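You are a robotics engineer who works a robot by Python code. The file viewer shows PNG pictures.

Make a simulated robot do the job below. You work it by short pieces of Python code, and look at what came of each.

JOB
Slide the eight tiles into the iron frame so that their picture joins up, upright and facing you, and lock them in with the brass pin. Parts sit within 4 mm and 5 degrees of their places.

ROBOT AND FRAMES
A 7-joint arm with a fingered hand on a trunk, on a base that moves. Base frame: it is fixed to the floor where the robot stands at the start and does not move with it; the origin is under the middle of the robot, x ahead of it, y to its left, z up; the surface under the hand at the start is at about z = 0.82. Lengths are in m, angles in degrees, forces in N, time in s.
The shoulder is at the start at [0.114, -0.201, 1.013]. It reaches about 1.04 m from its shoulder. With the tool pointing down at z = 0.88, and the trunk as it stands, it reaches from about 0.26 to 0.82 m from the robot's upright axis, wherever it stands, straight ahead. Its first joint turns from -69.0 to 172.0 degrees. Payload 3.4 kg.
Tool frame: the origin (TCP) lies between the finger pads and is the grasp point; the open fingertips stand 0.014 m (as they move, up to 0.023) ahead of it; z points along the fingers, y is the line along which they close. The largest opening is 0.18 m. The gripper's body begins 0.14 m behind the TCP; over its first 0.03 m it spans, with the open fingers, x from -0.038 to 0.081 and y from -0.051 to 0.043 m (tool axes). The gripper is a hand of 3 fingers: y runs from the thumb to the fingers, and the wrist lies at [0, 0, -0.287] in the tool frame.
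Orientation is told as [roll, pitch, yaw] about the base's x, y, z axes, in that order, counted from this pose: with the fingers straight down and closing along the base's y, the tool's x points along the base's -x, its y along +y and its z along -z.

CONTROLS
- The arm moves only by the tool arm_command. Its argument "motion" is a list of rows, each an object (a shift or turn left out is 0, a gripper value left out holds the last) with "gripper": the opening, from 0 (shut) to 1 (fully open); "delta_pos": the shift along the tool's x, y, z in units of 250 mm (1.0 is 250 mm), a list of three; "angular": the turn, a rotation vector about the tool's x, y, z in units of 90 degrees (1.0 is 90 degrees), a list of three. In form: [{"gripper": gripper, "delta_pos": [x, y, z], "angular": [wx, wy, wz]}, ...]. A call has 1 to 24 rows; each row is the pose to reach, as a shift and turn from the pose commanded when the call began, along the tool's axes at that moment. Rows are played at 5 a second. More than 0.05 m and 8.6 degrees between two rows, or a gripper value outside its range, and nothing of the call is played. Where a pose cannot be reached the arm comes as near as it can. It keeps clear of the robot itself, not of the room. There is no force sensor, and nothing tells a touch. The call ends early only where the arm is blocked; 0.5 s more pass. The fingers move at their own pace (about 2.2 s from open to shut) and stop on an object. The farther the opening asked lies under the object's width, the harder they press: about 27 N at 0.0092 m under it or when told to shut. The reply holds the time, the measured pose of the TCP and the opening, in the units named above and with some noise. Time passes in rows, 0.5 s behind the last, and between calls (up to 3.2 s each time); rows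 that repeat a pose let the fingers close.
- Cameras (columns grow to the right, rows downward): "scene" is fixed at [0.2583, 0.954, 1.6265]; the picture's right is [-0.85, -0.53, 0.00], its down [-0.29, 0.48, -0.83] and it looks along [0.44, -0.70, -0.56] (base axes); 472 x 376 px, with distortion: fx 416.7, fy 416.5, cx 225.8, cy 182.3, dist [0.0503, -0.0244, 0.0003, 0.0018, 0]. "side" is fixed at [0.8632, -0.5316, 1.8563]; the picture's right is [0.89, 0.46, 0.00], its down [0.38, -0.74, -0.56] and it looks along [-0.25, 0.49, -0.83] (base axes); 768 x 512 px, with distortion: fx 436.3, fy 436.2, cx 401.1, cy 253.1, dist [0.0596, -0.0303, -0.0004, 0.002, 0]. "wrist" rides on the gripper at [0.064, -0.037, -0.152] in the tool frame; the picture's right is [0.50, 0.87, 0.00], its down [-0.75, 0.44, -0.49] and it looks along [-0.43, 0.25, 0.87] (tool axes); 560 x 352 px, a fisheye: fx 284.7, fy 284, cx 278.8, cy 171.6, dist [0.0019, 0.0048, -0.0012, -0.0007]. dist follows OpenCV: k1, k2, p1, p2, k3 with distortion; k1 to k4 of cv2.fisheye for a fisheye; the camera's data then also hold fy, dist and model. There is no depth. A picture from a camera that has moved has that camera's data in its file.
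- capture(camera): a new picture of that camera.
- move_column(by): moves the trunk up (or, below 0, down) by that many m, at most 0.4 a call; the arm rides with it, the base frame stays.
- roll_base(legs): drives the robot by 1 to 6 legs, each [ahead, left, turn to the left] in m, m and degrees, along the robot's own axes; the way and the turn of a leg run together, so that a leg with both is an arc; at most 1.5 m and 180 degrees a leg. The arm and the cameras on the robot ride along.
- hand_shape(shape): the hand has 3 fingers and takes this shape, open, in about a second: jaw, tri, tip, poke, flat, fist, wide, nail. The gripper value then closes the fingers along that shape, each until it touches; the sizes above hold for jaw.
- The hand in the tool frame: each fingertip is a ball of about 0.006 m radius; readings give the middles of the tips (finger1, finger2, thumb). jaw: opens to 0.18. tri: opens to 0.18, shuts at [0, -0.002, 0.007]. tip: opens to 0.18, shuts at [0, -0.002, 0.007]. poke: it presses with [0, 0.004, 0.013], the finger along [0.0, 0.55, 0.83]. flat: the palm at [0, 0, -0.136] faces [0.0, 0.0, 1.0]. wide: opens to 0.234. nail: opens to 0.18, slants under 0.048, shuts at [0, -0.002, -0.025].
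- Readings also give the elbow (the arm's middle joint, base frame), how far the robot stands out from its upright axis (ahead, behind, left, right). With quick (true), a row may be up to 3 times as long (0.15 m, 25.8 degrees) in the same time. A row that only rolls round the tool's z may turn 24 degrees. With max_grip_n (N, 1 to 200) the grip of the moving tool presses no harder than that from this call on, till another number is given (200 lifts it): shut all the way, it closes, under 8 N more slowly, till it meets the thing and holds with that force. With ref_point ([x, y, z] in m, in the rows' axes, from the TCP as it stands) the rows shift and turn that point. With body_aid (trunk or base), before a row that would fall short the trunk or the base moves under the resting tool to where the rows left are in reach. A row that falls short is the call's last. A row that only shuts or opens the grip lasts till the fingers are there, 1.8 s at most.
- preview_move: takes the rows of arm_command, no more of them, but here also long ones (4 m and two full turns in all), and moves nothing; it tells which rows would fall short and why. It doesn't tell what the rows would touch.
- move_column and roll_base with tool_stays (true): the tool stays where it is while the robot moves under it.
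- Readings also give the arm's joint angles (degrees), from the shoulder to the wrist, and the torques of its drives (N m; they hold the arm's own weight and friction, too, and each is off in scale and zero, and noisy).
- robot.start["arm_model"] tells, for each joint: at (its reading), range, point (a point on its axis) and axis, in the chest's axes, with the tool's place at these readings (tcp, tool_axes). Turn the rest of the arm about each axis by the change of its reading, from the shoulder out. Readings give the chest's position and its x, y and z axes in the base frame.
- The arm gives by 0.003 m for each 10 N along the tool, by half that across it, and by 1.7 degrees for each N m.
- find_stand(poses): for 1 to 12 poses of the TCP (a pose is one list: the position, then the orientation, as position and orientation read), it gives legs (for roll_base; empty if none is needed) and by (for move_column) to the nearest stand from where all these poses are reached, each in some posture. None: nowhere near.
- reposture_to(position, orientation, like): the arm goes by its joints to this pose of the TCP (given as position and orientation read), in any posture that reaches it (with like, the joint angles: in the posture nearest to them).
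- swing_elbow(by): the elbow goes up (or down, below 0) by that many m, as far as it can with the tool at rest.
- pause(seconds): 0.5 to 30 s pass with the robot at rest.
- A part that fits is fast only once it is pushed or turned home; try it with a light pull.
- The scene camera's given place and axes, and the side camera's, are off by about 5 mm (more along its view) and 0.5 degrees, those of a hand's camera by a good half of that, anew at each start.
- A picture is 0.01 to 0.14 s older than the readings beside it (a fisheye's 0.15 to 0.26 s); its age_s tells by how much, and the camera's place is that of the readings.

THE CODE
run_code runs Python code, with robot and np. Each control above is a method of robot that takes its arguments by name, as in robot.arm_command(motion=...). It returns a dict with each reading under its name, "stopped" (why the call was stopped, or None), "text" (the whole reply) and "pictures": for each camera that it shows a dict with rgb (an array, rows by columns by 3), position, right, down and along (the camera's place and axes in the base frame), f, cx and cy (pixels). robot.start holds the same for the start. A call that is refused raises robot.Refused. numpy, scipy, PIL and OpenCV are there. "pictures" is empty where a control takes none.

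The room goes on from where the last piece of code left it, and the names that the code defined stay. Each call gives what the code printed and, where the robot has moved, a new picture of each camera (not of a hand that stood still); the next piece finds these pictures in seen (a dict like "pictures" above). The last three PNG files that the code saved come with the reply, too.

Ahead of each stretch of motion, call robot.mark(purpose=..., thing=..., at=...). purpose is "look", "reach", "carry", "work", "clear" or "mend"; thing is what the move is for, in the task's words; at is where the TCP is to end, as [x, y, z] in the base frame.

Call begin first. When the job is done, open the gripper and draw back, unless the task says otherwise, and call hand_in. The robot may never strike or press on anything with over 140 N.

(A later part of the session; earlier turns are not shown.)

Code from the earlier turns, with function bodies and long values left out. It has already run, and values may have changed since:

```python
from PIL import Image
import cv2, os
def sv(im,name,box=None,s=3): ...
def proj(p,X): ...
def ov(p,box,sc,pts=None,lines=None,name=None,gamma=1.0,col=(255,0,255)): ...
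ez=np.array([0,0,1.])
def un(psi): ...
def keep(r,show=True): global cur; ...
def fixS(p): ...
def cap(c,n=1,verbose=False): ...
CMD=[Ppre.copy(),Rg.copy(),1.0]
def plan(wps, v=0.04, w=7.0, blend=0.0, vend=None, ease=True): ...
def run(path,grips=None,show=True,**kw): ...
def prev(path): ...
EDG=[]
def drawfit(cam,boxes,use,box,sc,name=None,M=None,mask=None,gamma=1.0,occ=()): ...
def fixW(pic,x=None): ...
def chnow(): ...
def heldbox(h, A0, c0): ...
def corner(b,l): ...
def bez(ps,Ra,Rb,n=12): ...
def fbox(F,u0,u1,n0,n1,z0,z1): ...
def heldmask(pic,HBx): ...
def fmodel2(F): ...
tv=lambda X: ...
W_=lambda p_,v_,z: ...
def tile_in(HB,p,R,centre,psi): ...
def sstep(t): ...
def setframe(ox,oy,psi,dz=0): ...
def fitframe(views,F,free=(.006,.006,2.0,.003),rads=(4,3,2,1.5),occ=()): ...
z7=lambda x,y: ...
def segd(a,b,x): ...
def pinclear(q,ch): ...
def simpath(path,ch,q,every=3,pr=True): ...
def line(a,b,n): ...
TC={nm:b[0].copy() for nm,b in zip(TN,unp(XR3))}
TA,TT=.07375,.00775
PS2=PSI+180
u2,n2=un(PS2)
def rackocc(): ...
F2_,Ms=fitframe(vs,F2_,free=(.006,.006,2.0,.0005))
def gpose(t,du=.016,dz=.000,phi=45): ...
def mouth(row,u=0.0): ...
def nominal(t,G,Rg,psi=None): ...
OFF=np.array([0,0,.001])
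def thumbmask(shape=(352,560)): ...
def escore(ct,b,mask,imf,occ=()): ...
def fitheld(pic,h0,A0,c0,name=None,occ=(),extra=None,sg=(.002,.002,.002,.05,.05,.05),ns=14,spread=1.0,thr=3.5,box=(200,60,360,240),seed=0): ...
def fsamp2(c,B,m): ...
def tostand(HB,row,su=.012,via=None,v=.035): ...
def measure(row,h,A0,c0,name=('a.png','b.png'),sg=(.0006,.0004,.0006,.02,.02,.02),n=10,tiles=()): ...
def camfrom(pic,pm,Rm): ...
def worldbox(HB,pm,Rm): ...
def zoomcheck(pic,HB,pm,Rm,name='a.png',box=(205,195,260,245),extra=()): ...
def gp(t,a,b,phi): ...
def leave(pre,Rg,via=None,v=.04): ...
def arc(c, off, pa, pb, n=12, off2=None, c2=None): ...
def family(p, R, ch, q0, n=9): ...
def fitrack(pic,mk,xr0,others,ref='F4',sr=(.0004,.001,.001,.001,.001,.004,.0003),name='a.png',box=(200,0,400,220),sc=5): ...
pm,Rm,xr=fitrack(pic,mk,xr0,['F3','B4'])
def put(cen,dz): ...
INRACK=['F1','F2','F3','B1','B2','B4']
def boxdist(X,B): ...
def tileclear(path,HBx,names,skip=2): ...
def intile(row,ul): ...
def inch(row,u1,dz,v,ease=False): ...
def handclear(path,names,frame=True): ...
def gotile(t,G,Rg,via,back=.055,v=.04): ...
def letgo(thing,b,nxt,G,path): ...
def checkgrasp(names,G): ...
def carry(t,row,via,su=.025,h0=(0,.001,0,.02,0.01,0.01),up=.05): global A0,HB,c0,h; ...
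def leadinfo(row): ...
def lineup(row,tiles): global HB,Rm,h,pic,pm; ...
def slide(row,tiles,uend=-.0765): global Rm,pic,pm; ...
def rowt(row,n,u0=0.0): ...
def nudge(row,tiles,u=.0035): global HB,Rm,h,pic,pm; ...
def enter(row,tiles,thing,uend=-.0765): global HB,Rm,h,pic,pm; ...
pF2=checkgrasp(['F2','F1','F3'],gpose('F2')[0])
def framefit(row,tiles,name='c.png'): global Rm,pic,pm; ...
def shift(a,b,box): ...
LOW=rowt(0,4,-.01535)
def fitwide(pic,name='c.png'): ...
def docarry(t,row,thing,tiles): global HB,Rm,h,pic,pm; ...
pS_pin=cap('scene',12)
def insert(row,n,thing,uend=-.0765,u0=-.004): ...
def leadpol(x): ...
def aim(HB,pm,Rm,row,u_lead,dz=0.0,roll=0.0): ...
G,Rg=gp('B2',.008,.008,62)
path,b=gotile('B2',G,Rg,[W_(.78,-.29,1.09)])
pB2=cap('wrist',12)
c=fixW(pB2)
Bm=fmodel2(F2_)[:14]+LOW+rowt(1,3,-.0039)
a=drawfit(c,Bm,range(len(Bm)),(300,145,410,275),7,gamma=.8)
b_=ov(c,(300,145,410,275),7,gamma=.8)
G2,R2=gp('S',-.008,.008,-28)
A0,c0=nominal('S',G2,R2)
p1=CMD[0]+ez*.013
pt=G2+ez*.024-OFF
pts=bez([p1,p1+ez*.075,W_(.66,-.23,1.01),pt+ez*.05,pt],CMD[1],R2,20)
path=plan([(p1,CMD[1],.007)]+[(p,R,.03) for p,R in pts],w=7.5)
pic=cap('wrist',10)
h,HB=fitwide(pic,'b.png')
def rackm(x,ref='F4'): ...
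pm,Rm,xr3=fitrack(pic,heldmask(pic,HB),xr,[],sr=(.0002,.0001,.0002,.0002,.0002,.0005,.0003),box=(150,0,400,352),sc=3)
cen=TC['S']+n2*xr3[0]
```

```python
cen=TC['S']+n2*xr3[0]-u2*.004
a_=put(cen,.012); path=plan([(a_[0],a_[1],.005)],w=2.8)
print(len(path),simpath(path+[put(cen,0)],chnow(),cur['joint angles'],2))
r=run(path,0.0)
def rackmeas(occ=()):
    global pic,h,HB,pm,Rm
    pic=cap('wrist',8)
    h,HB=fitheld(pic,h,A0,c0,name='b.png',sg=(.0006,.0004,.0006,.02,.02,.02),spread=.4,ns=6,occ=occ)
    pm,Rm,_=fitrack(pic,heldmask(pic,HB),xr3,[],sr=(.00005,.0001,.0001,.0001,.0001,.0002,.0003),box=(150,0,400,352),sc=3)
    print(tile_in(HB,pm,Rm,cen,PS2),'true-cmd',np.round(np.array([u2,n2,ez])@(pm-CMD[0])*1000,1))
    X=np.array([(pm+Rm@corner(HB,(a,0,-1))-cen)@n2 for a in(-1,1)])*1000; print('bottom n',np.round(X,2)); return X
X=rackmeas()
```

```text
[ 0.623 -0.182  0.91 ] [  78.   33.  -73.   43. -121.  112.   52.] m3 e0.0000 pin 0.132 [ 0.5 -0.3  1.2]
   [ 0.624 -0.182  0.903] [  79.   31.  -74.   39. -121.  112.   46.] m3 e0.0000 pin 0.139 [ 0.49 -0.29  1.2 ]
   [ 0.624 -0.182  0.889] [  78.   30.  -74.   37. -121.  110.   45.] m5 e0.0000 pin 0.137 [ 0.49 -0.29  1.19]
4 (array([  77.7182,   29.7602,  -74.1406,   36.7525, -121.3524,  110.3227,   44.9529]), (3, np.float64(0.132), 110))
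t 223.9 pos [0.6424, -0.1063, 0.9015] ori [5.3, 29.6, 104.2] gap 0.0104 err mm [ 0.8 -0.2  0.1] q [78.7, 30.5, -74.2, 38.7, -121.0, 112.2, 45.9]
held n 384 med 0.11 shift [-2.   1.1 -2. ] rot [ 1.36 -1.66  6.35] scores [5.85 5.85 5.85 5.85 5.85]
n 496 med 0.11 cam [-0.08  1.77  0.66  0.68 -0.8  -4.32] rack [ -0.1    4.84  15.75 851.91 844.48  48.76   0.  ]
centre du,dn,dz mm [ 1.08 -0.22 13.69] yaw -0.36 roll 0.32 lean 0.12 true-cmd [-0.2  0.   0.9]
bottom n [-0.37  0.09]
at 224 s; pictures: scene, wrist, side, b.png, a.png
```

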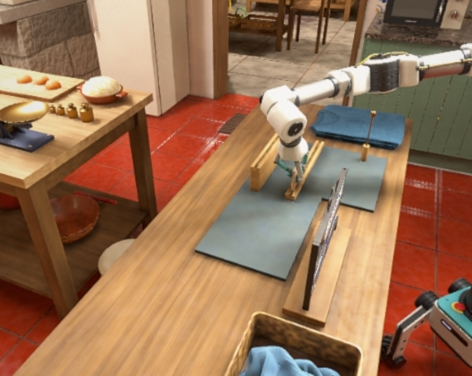

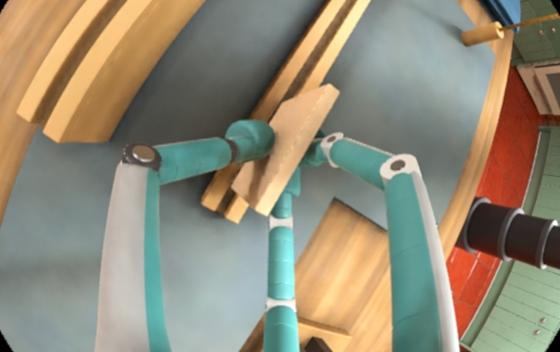

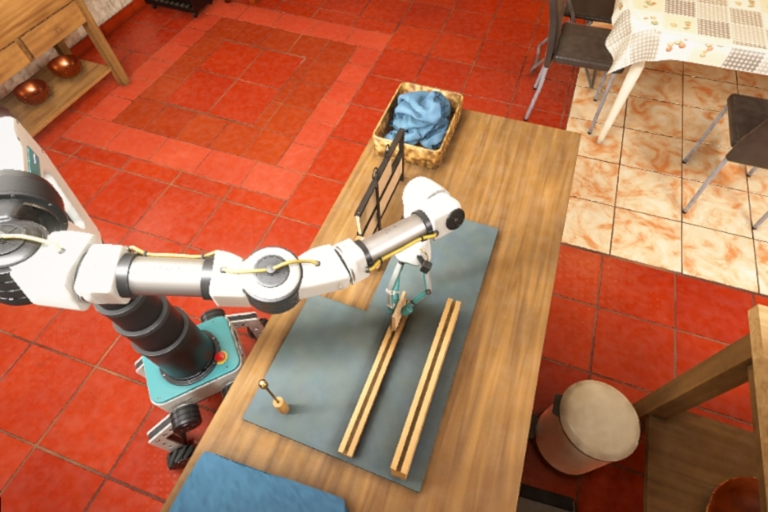

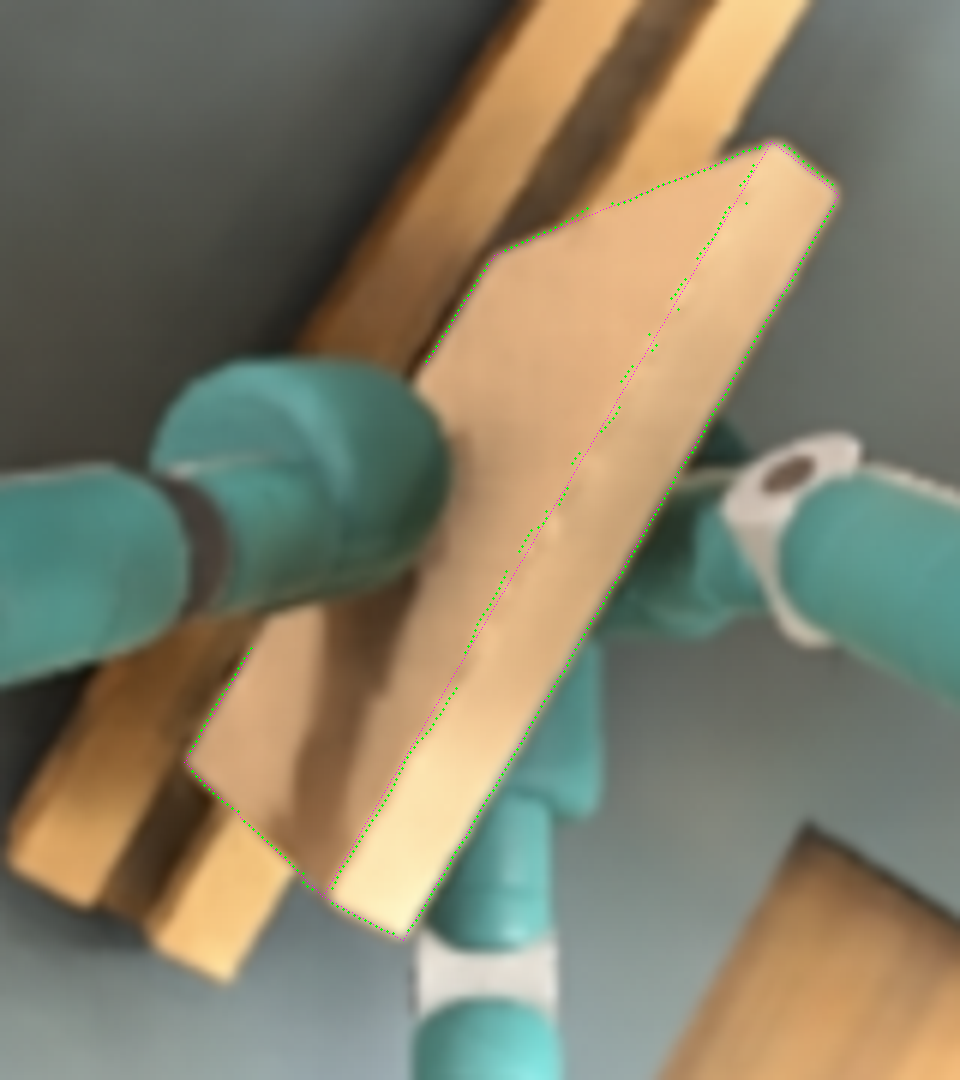

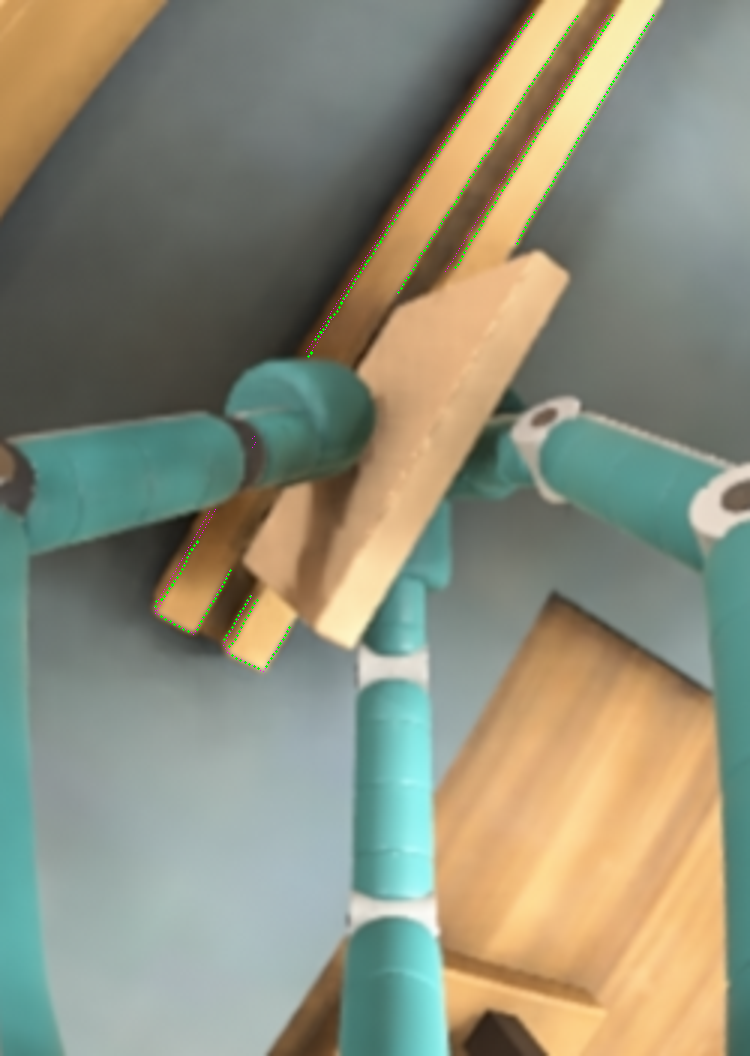

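```python
cen=cen+u2*.001
b_=put(cen,.0003); p0=CMD[0].copy()
r=run([(p0+(b_[0]-p0)*f,b_[1]) for f in(.15,.4,.7,.92,1)],0.0)
X=rackmeas(occ=[ (lambda B:(Rm.T@(B[0]-(pm+(b_[0]-p0))),B[1]@Rm,B[2]))(B) for B in rackm(xr3)])
```

```text
t 225.1 pos [0.6417, -0.106, 0.8884] ori [4.9, 29.0, 104.6] gap 0.0104 err mm [0.4 0.  0.4] q [77.8, 30.6, -74.1, 38.9, -121.0, 110.7, 45.8]
held n 375 med 0.12 shift [-1.75  1.54 -2.66] rot [ 0.3  -1.84  6.07] scores [5.78 5.78 5.69 5.67 5.67]
n 464 med 0.1 cam [ 0.08  0.32  0.55 -0.22 -0.49 -0.83] rack [ -0.1    4.86  15.72 851.94 844.46  48.82  -0.  ]
centre du,dn,dz mm [-0.94 -0.32  2.87] yaw 0.07 roll -0.46 lean 1.08 true-cmd [-1.  -0.7  2.8]
bottom n [0.41 0.33]
at 225 s; pictures: scene, wrist, side, b.png, a.png
```

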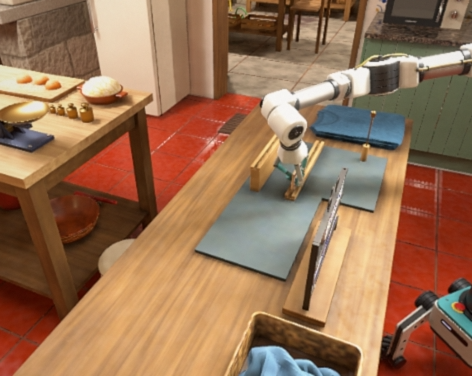

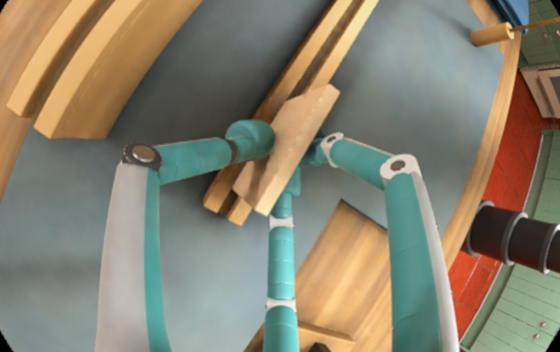

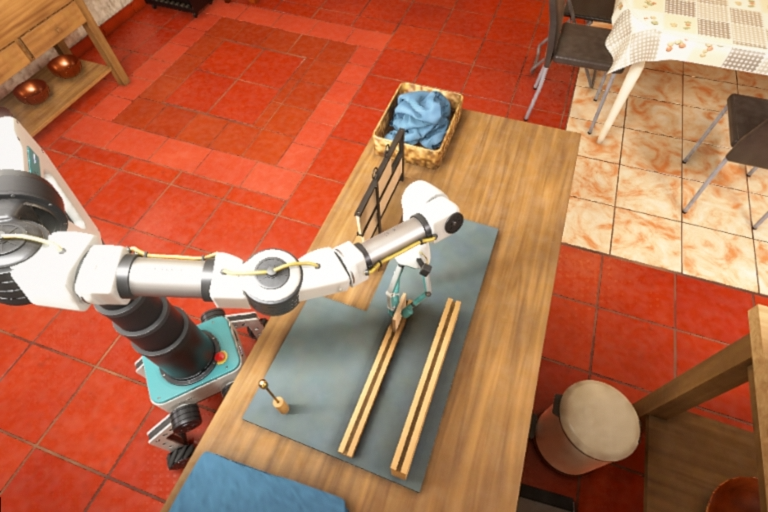

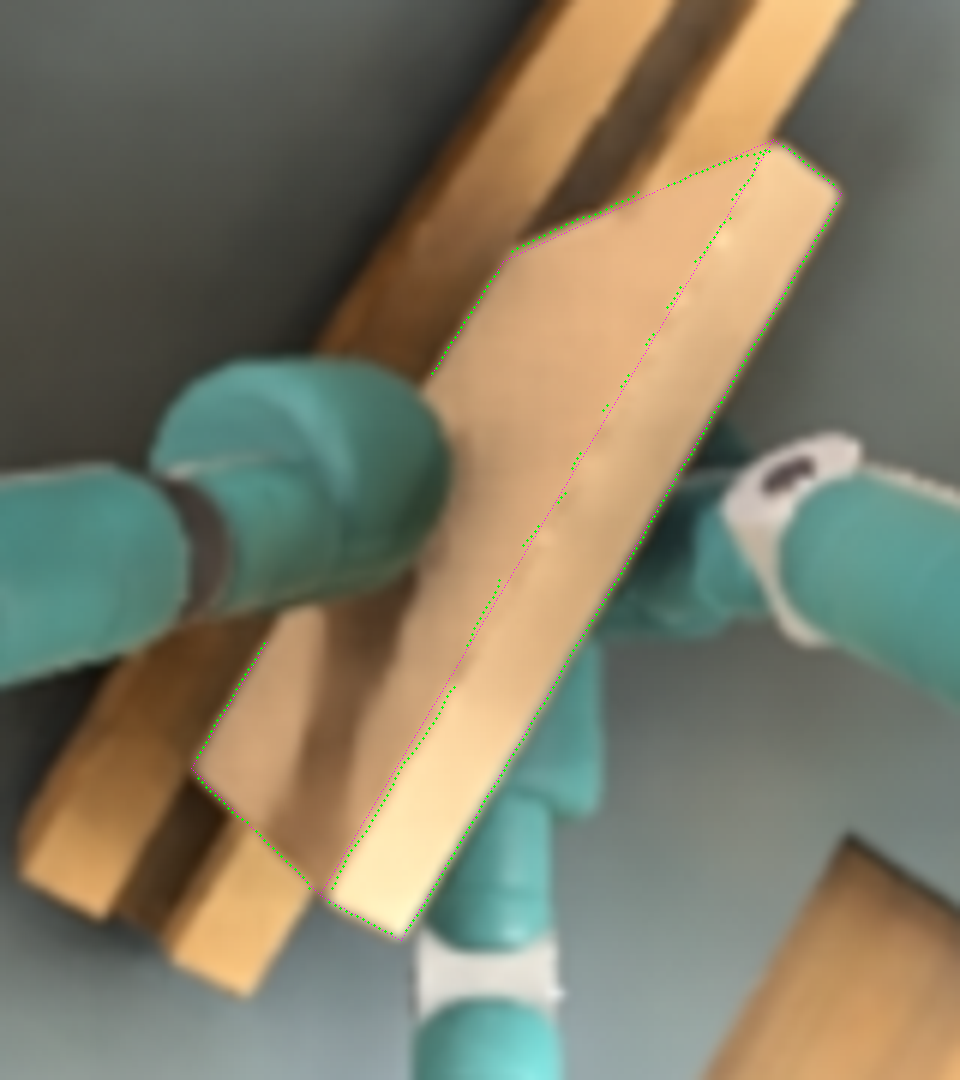

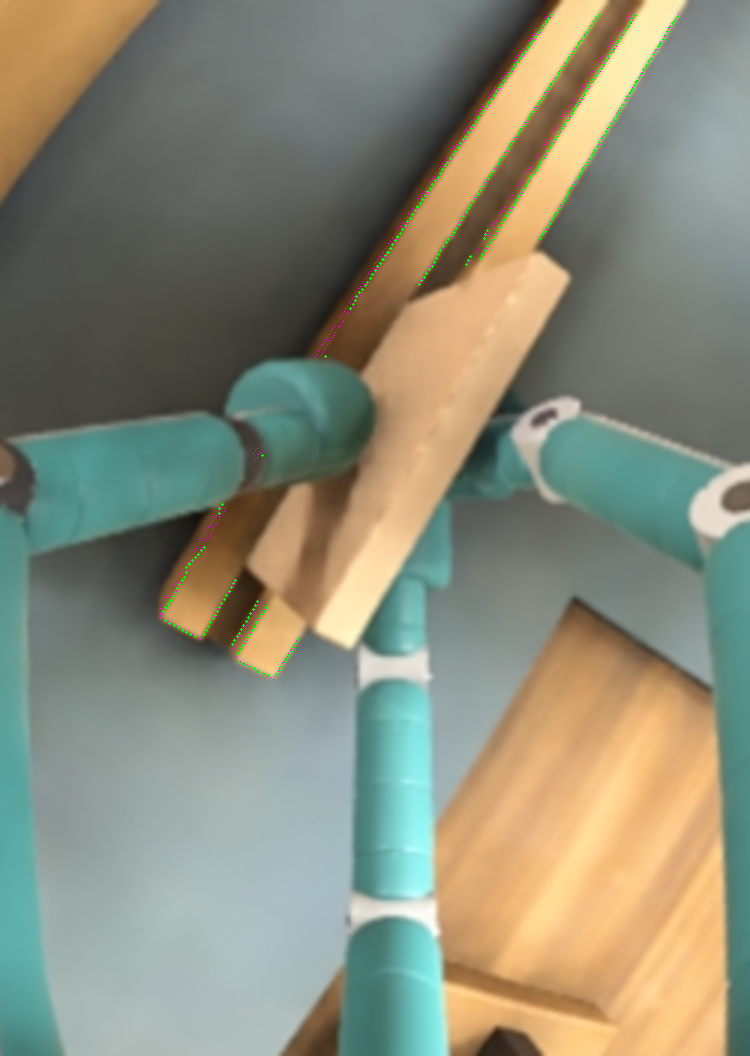

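```python
run([(CMD[0]-ez*.0018,CMD[1].copy())],0.0,show=False)
TC['S']=cen-u2*.0005
G,Rg=gpose('S')
robot.mark(purpose='reach',thing="tile ('A', right): new grip for sliding in",at=[float(x) for x in G])
run([(CMD[0].copy(),CMD[1].copy())],0.19,show=False)
pts=bez([CMD[0],CMD[0]+ez*.004,G-OFF+ez*.008,G-OFF+ez*.001],CMD[1],Rg,12)
path=plan([(p,R,.02) for p,R in pts],w=7.8)
print(len(path),handclear(path,['S']),simpath(path,chnow(),cur['joint angles'],3))
r=run(path,0.19)
pSS=checkgrasp(['S'],G)
path,pt,tc,hc,w=carry('S',1,[W_(.53,-.21,.99)],su=.022,h0=(0.0003,.0005,-.001,.035,0.015,0.0),up=.05)
```

```text
[ 0.624 -0.182  0.887] [  77.   33.  -73.   41. -119.  109.   47.] m6 e0.0000 pin 0.122 [ 0.49 -0.31  1.19]
   [ 0.624 -0.187  0.888] [  69.   50.  -63.   63. -108.   97.   53.] m18 e0.0000 pin 0.071 [ 0.52 -0.42  1.18]
   [ 0.623 -0.196  0.887] [ 55.  64. -54.  76. -95.  76.  51.] m39 e0.0000 pin 0.085 [ 0.52 -0.53  1.17]
   [ 0.623 -0.202  0.883] [ 34.  74. -46.  82. -71.  50.  35.] m62 e0.0000 pin 0.081 [ 0.5  -0.61  1.17]
   [ 0.623 -0.202  0.881] [ 25.  76. -43.  82. -58.  41.  24.] m62 e0.0000 pin 0.071 [ 0.49 -0.63  1.17]
12 [10 10 10 11 11 10 10 10 10  9  7  7] (array([ 24.7168,  75.7657, -42.8028,  82.4563, -57.6875,  41.3505,  23.8152]), (6, np.float64(0.071), 41))
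t 230.1 pos [0.6441, -0.1264, 0.8813] ori [0.3, -44.9, 96.8] gap 0.0346 err mm [ 1.6  0.2 -0.1] q [25.4, 76.0, -43.2, 83.1, -58.5, 41.4, 24.9]
cam n 117 med 0.17 corr [ 0.62  0.64  1.02  0.05 -0.26  0.45] sd [0.35 0.59 0.28 1.51 1.49 1.25]
true-G (u,n,z) [-0.3 -0.3  0.8] [-0.27  0.13  0.05]
11 tile [ -5   2  19  47  75 105  90  67  40  26  20] hand [  9  14  31  65  93 117 115  96  71  60  55] [ 34.  78. -39. 111. -84.  45.  66.] (32, np.float64(0.073), 36)
at 230 s; pictures: scene, wrist, side, a.png
```

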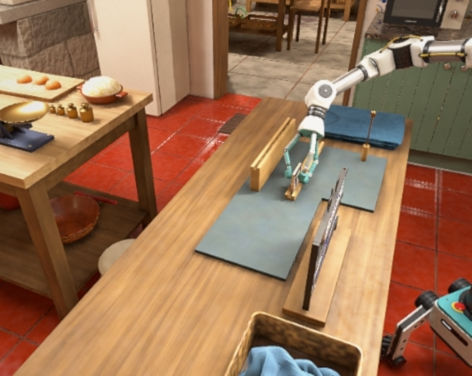

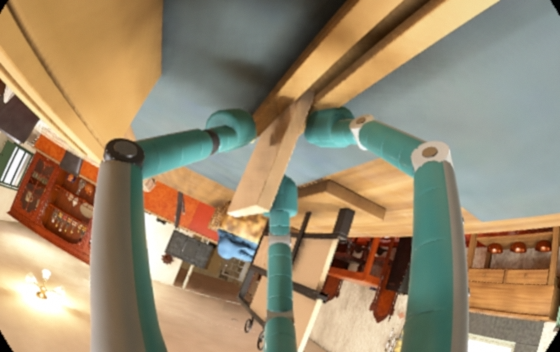

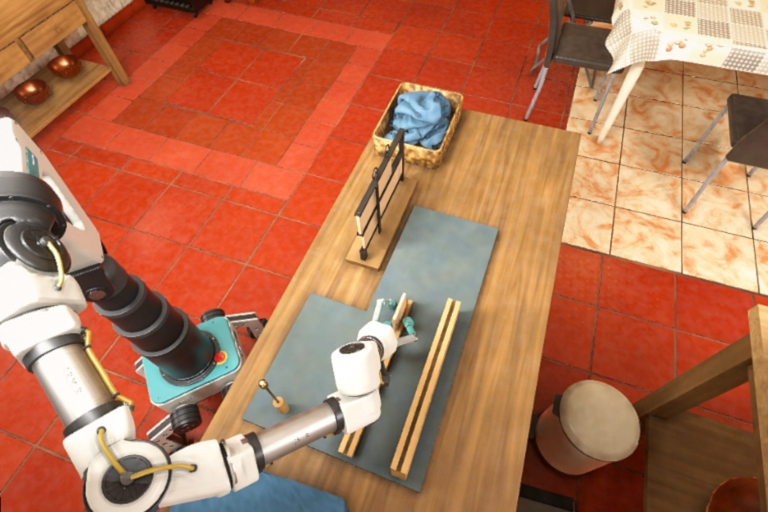

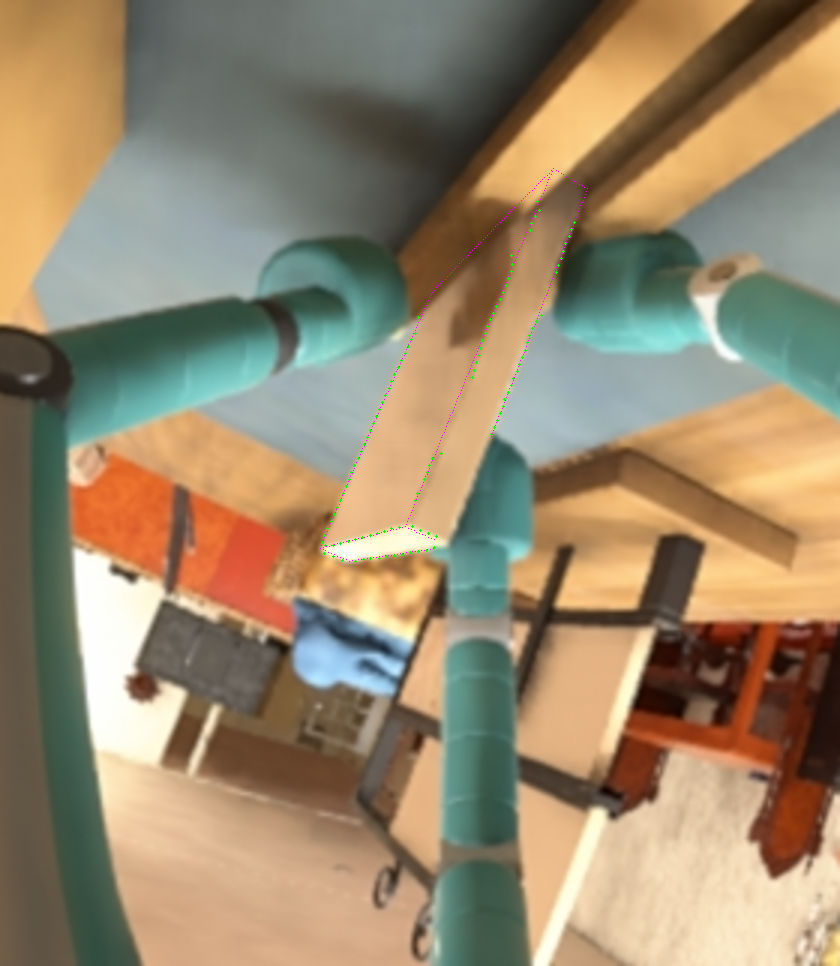

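```python
def rect(cam,centre,psi,w,hh,ppm=4000,noff=TT/2):
    u,n=un(psi)  # u = to the robot's right, n = toward the robot
    xs=np.arange(-w/2,w/2,1/ppm); zs=np.arange(hh/2,-hh/2,-1/ppm); Xg,Zg=np.meshgrid(xs,zs)
    P=centre+n*noff+Xg[...,None]*u+Zg[...,None]*ez; uv=proj(cam,P.reshape(-1,3)).reshape(*Xg.shape,2).astype(np.float32)
    return np.clip(cv2.remap(cam['f32'],uv[...,0],uv[...,1],cv2.INTER_CUBIC),0,255).astype(np.uint8)
pS=cap('scene',16)
a=rect(fixS(pS),TC['S'],PS2,.11,.11); b_=rect(fixS(pS_pin),TC['B2'],PS2,.11,.11); c_=rect(fixW(pF2),TC['B2'],PS2,.11,.11)
Image.fromarray(np.hstack([a,b_,c_])).save('a.png'); sv(pS,'b.png',(275,145,325,205),12)
```

```text
at 230 s; pictures: a.png, b.png
```

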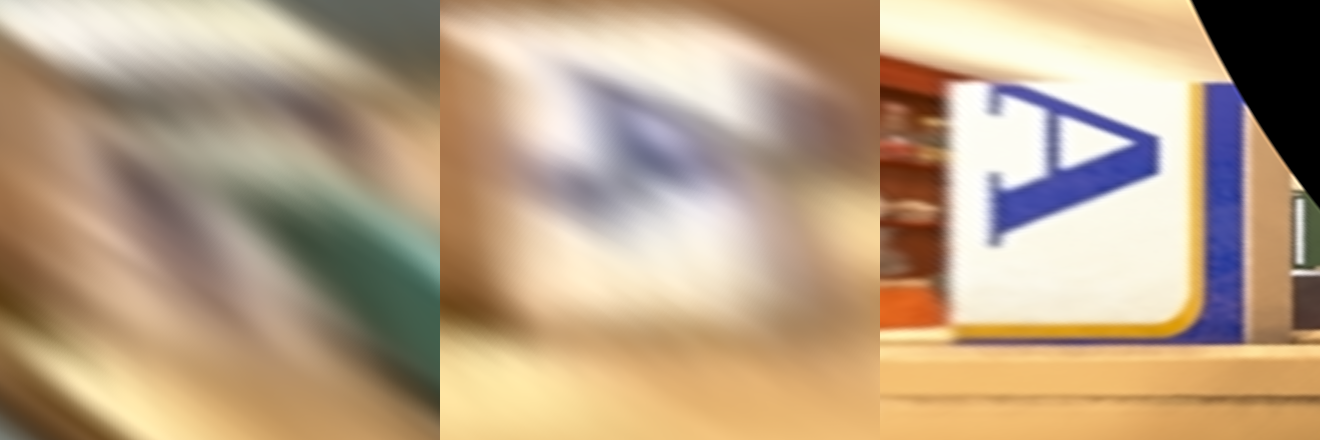

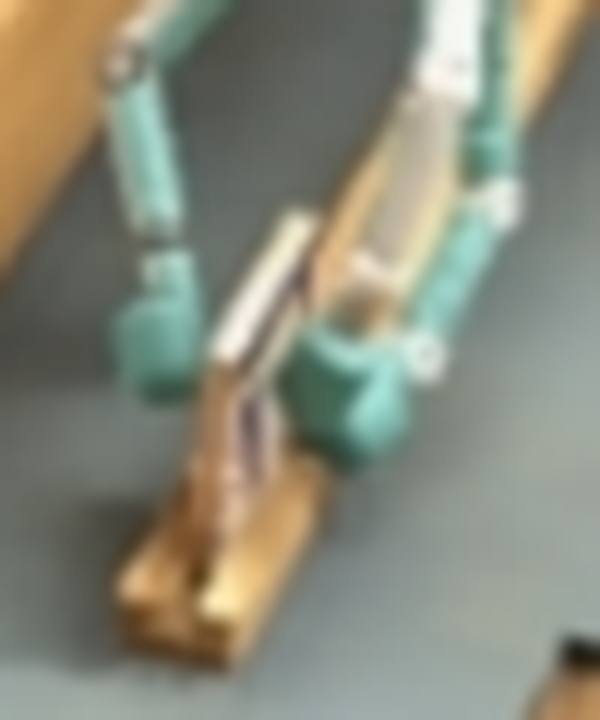

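```python
LEADPOL=leadpol
docarry('S',1,"tile ('A', right) to the upper channel",LOW+rowt(1,3,-.004))
```

```text
t 235.3 pos [0.4797, -0.0697, 0.997] ori [2.0, -45.6, 97.4] gap 0.0122 err mm [ 0.9  0.1 -0.1] q [32.9, 78.3, -37.5, 111.5, -84.3, 45.8, 67.4]
held n 428 med 0.24 shift [-0.08  0.23  0.19] rot [ 1.71  0.66 -0.17] scores [5.43 5.43 5.43 5.43 5.43]
held n 428 med 0.24 shift [-0.09  0.24  0.2 ] rot [ 1.7   0.65 -0.17] scores [5.47 5.47 5.47 5.47 5.47]
held n 345 med 0.1 shift [-5.3   1.23  1.1 ] rot [1.87 1.46 0.14] scores [4.53 3.62 3.62 3.61 3.59]
held n 428 med 0.24 shift [-0.09  0.22  0.19] rot [ 1.74  0.67 -0.17] scores [5.5 5.5 5.5 5.5 5.5]
cam n 247 med 0.17 corr [-0.41 -0.22 -0.39 -0.95 -1.64 -2.02] sd [0.31 0.34 0.4  1.29 0.81 0.68]
centre du,dn,dz mm [22.75 -0.62  0.16] yaw 0.11 roll 0.13 lean 0.06 | true-cmd [ 0.6 -1.8  1.8]
   lead top u 22.7 n -0.59 gap to web 1.36
   lead bot u 22.8 n -0.51 gap to web 1.52
at 235 s; pictures: scene, wrist, side, c.png, b.png
```

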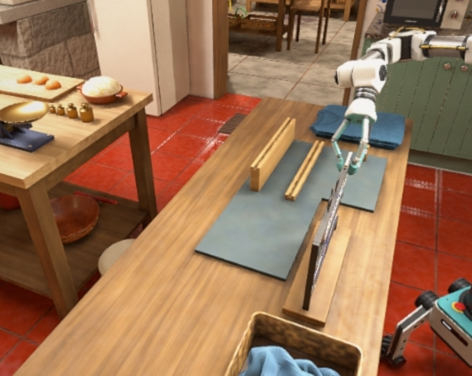

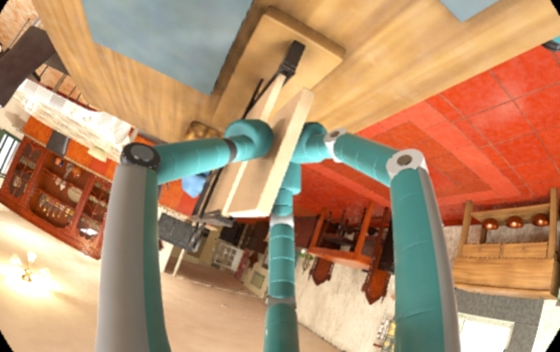

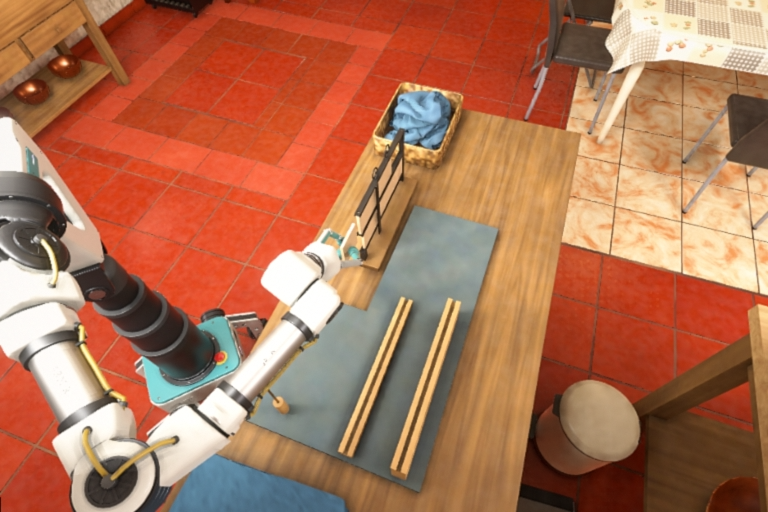

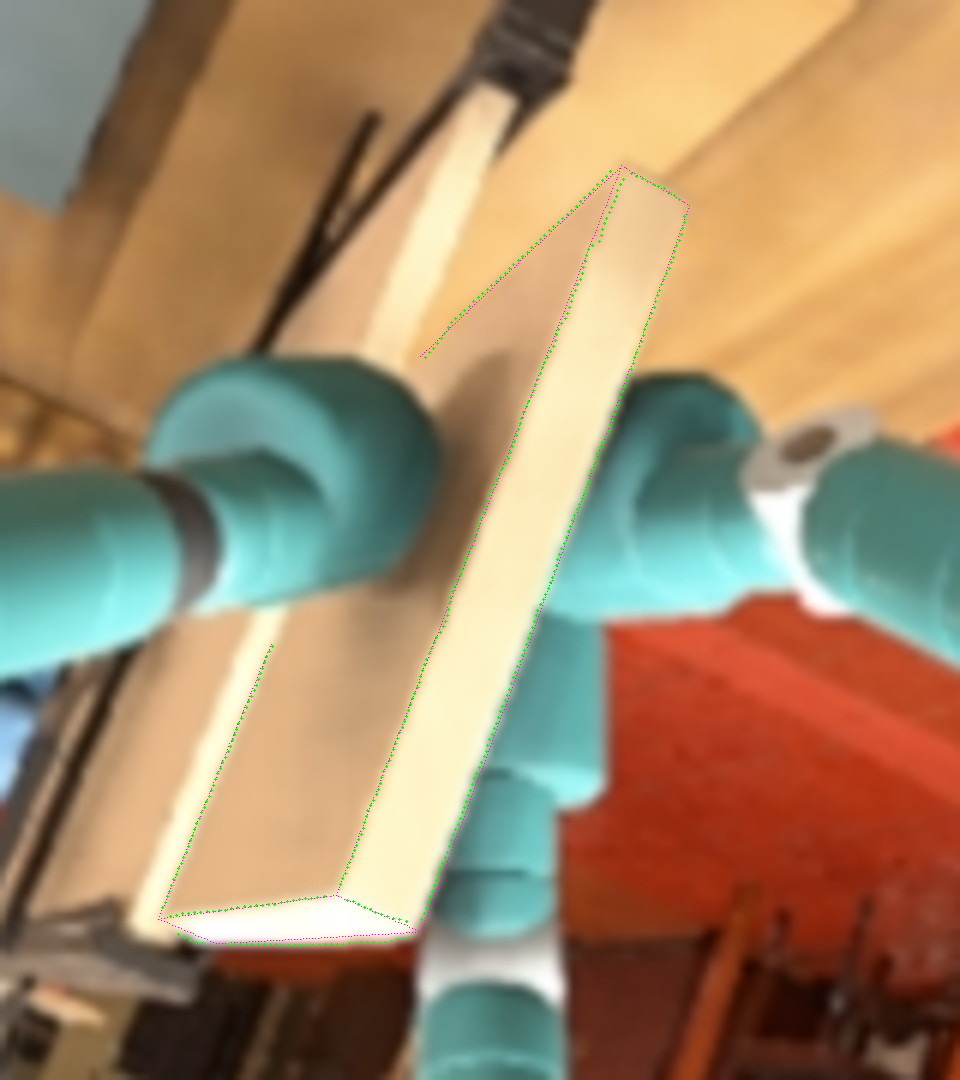

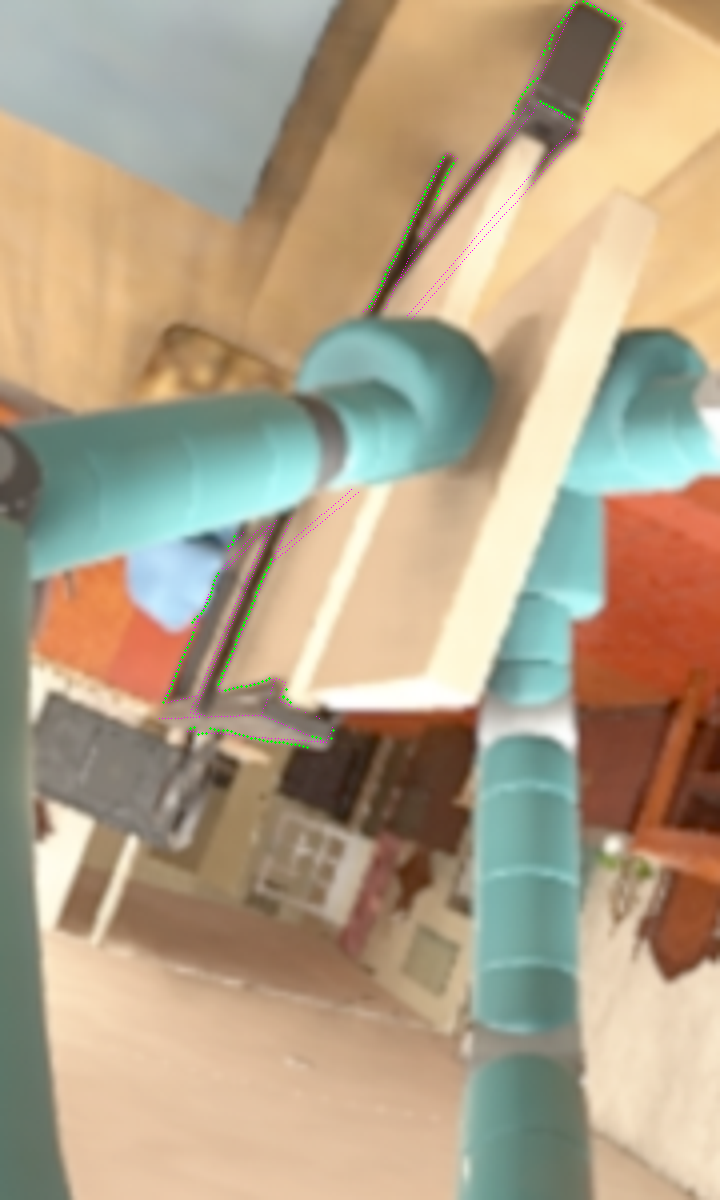

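```python
pS0=cap('scene',10)
def slide(row,tiles,uend=-.0765):
    a_=aim(HB,pm,Rm,row,-.030,-.0005); b_=aim(HB,pm,Rm,row,uend+.006,-.0005); c_=aim(HB,pm,Rm,row,uend,-.0005)
    run(plan([(a_[0],a_[1],.008),(b_[0],b_[1],.010),(c_[0],c_[1],.003)],w=3),0.0)
    return framefit(row,tiles)
ok=insert(1,3,"slide tile ('A', right) into the upper channel and press the row home",uend=-.0900,u0=-.004)
pS=cap('scene',10); print('frame shift px',shift(pS0,pS,(292,295,312,315)))
```

```text
t 236.8 pos [0.476, -0.0548, 0.9974] ori [2.0, -45.6, 97.4] gap 0.0123 err mm [-0.3 -0.7  0.3] q [36.9, 75.5, -40.1, 110.6, -87.1, 47.4, 69.9]
held n 410 med 0.25 shift [-0.17 -0.32  0.45] rot [ 1.63  0.53 -0.53] scores [5.13 5.13 5.13 5.13 5.13]
cam n 265 med 0.15 corr [ 0.23  0.33  0.12  0.95 -1.11 -2.02] sd [0.26 0.3  0.36 1.26 0.71 0.64]
centre du,dn,dz mm [ 5.4   0.43 -1.16] yaw 0.42 roll 0.03 lean -0.20 | true-cmd [-0.7 -0.8  0.6]
   lead top u 5.4 n 0.82 gap to web 2.62
   lead bot u 5.4 n 0.57 gap to web 0.26
lineup False
t 238.1 pos [0.4743, -0.0425, 0.9979] ori [2.6, -46.0, 96.4] gap 0.0124 err mm [-0.4 -1.5 -0. ] q [38.5, 73.1, -40.4, 109.8, -89.0, 48.5, 71.9]
held n 394 med 0.21 shift [-0.63 -1.21  0.8 ] rot [ 2.19 -0.13 -2.78] scores [5.24 5.24 5.23 5.23 5.22]
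cam n 276 med 0.16 corr [ 0.01 -0.07 -0.07 -0.29 -1.12 -3.73] sd [0.25 0.3  0.38 1.32 0.73 0.62]
centre du,dn,dz mm [-7.99 -1.36  0.49] yaw 0.98 roll -1.07 lean -1.88 | true-cmd [-0.  -1.   1.3]
   lead top u -7.3 n 0.47 gap to web 0.29
   lead bot u -8.7 n -1.92 gap to web 2.64
dh [-0.46 -0.89  0.35] [ 0.56 -0.66 -2.24]
enter False
frame shift px [-0.02  0.03]
at 238 s; pictures: scene, wrist, side, a.png, b.png
```

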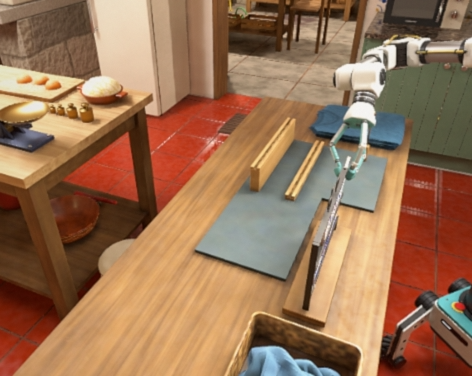

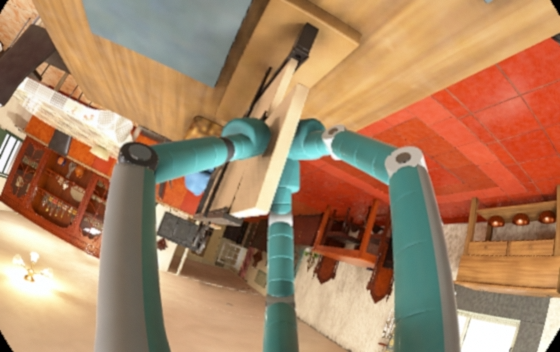

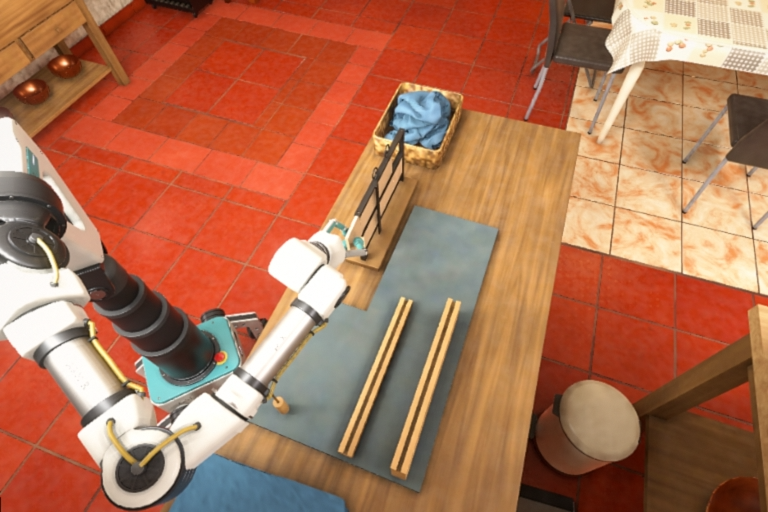

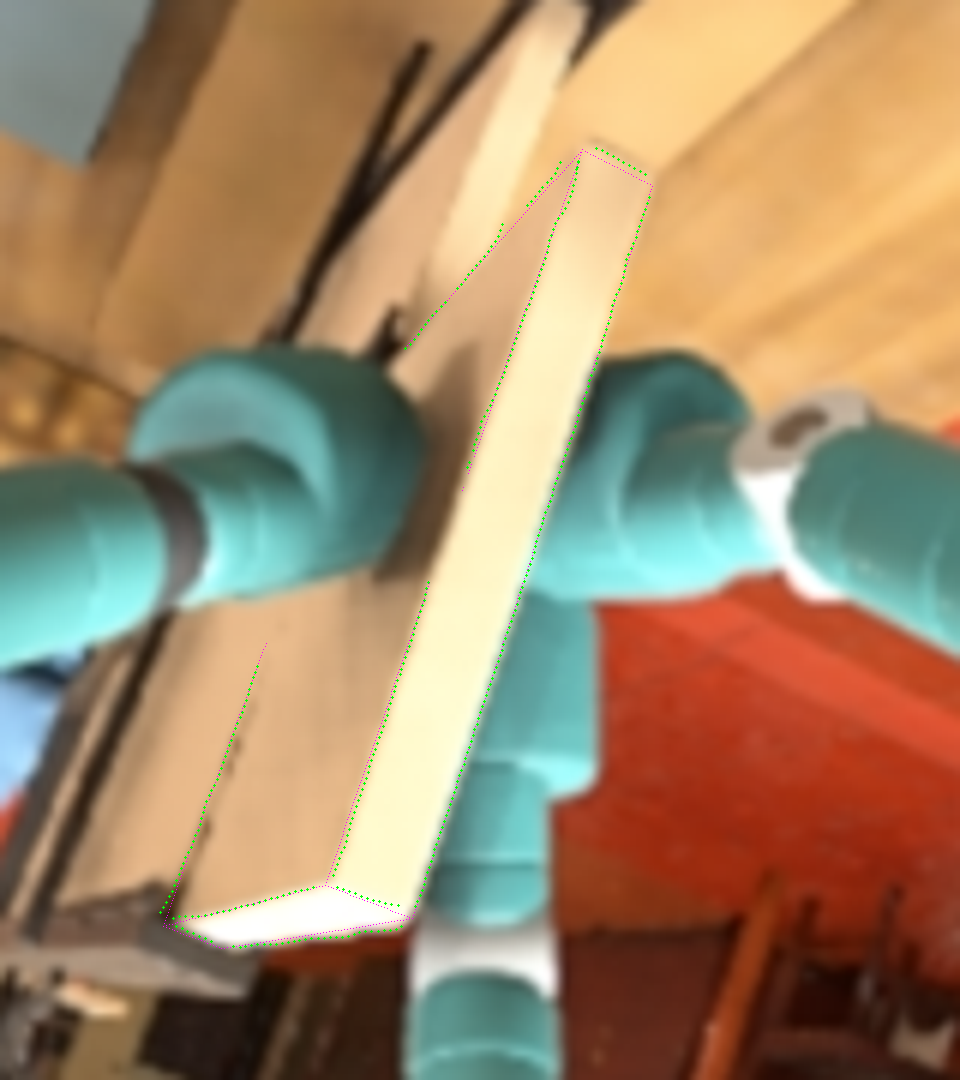

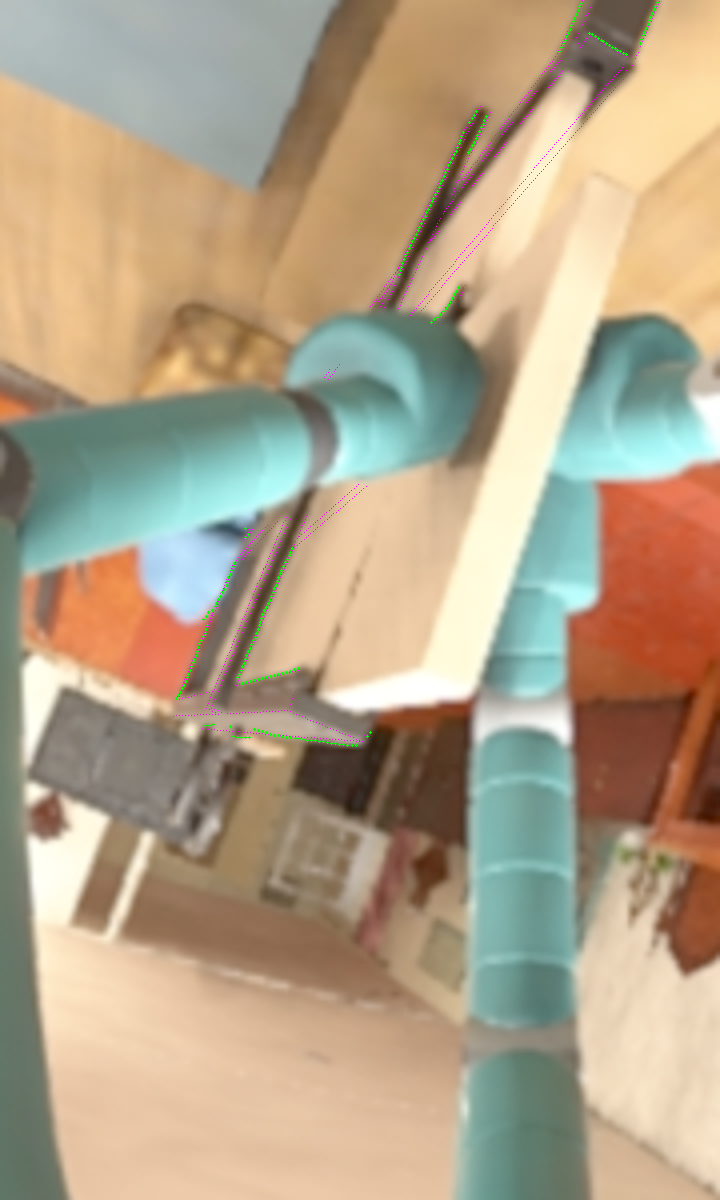

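```python
def leadpol2(x): return -1 if (EDG[x[1]][0]==2 and x[2][0]<0) else 0
LEADPOL=leadpol2
h=h+np.r_[0,.0006,0,-.01,0.005,-.015]
pic,h,HB,pm,Rm=measure(1,h,A0,c0,tiles=LOW+rowt(1,3,-.008))
```

```text
held n 383 med 0.25 shift [ 0.06 -0.58  0.75] rot [ 1.43  0.38 -3.83] scores [5.33 5.33 5.33 5.33 5.33]
cam n 277 med 0.16 corr [ 0.01 -0.03 -0.11 -0.3  -1.07 -3.73] sd [0.24 0.3  0.37 1.32 0.73 0.62]
centre du,dn,dz mm [-7.51 -0.72  0.01] yaw 2.26 roll -0.55 lean -2.10 | true-cmd [-0.  -1.   1.2]
   lead top u -7.1 n 2.07 gap to web 1.10
   lead bot u -7.9 n -0.60 gap to web 1.83
at 238 s; pictures: a.png, b.png
```

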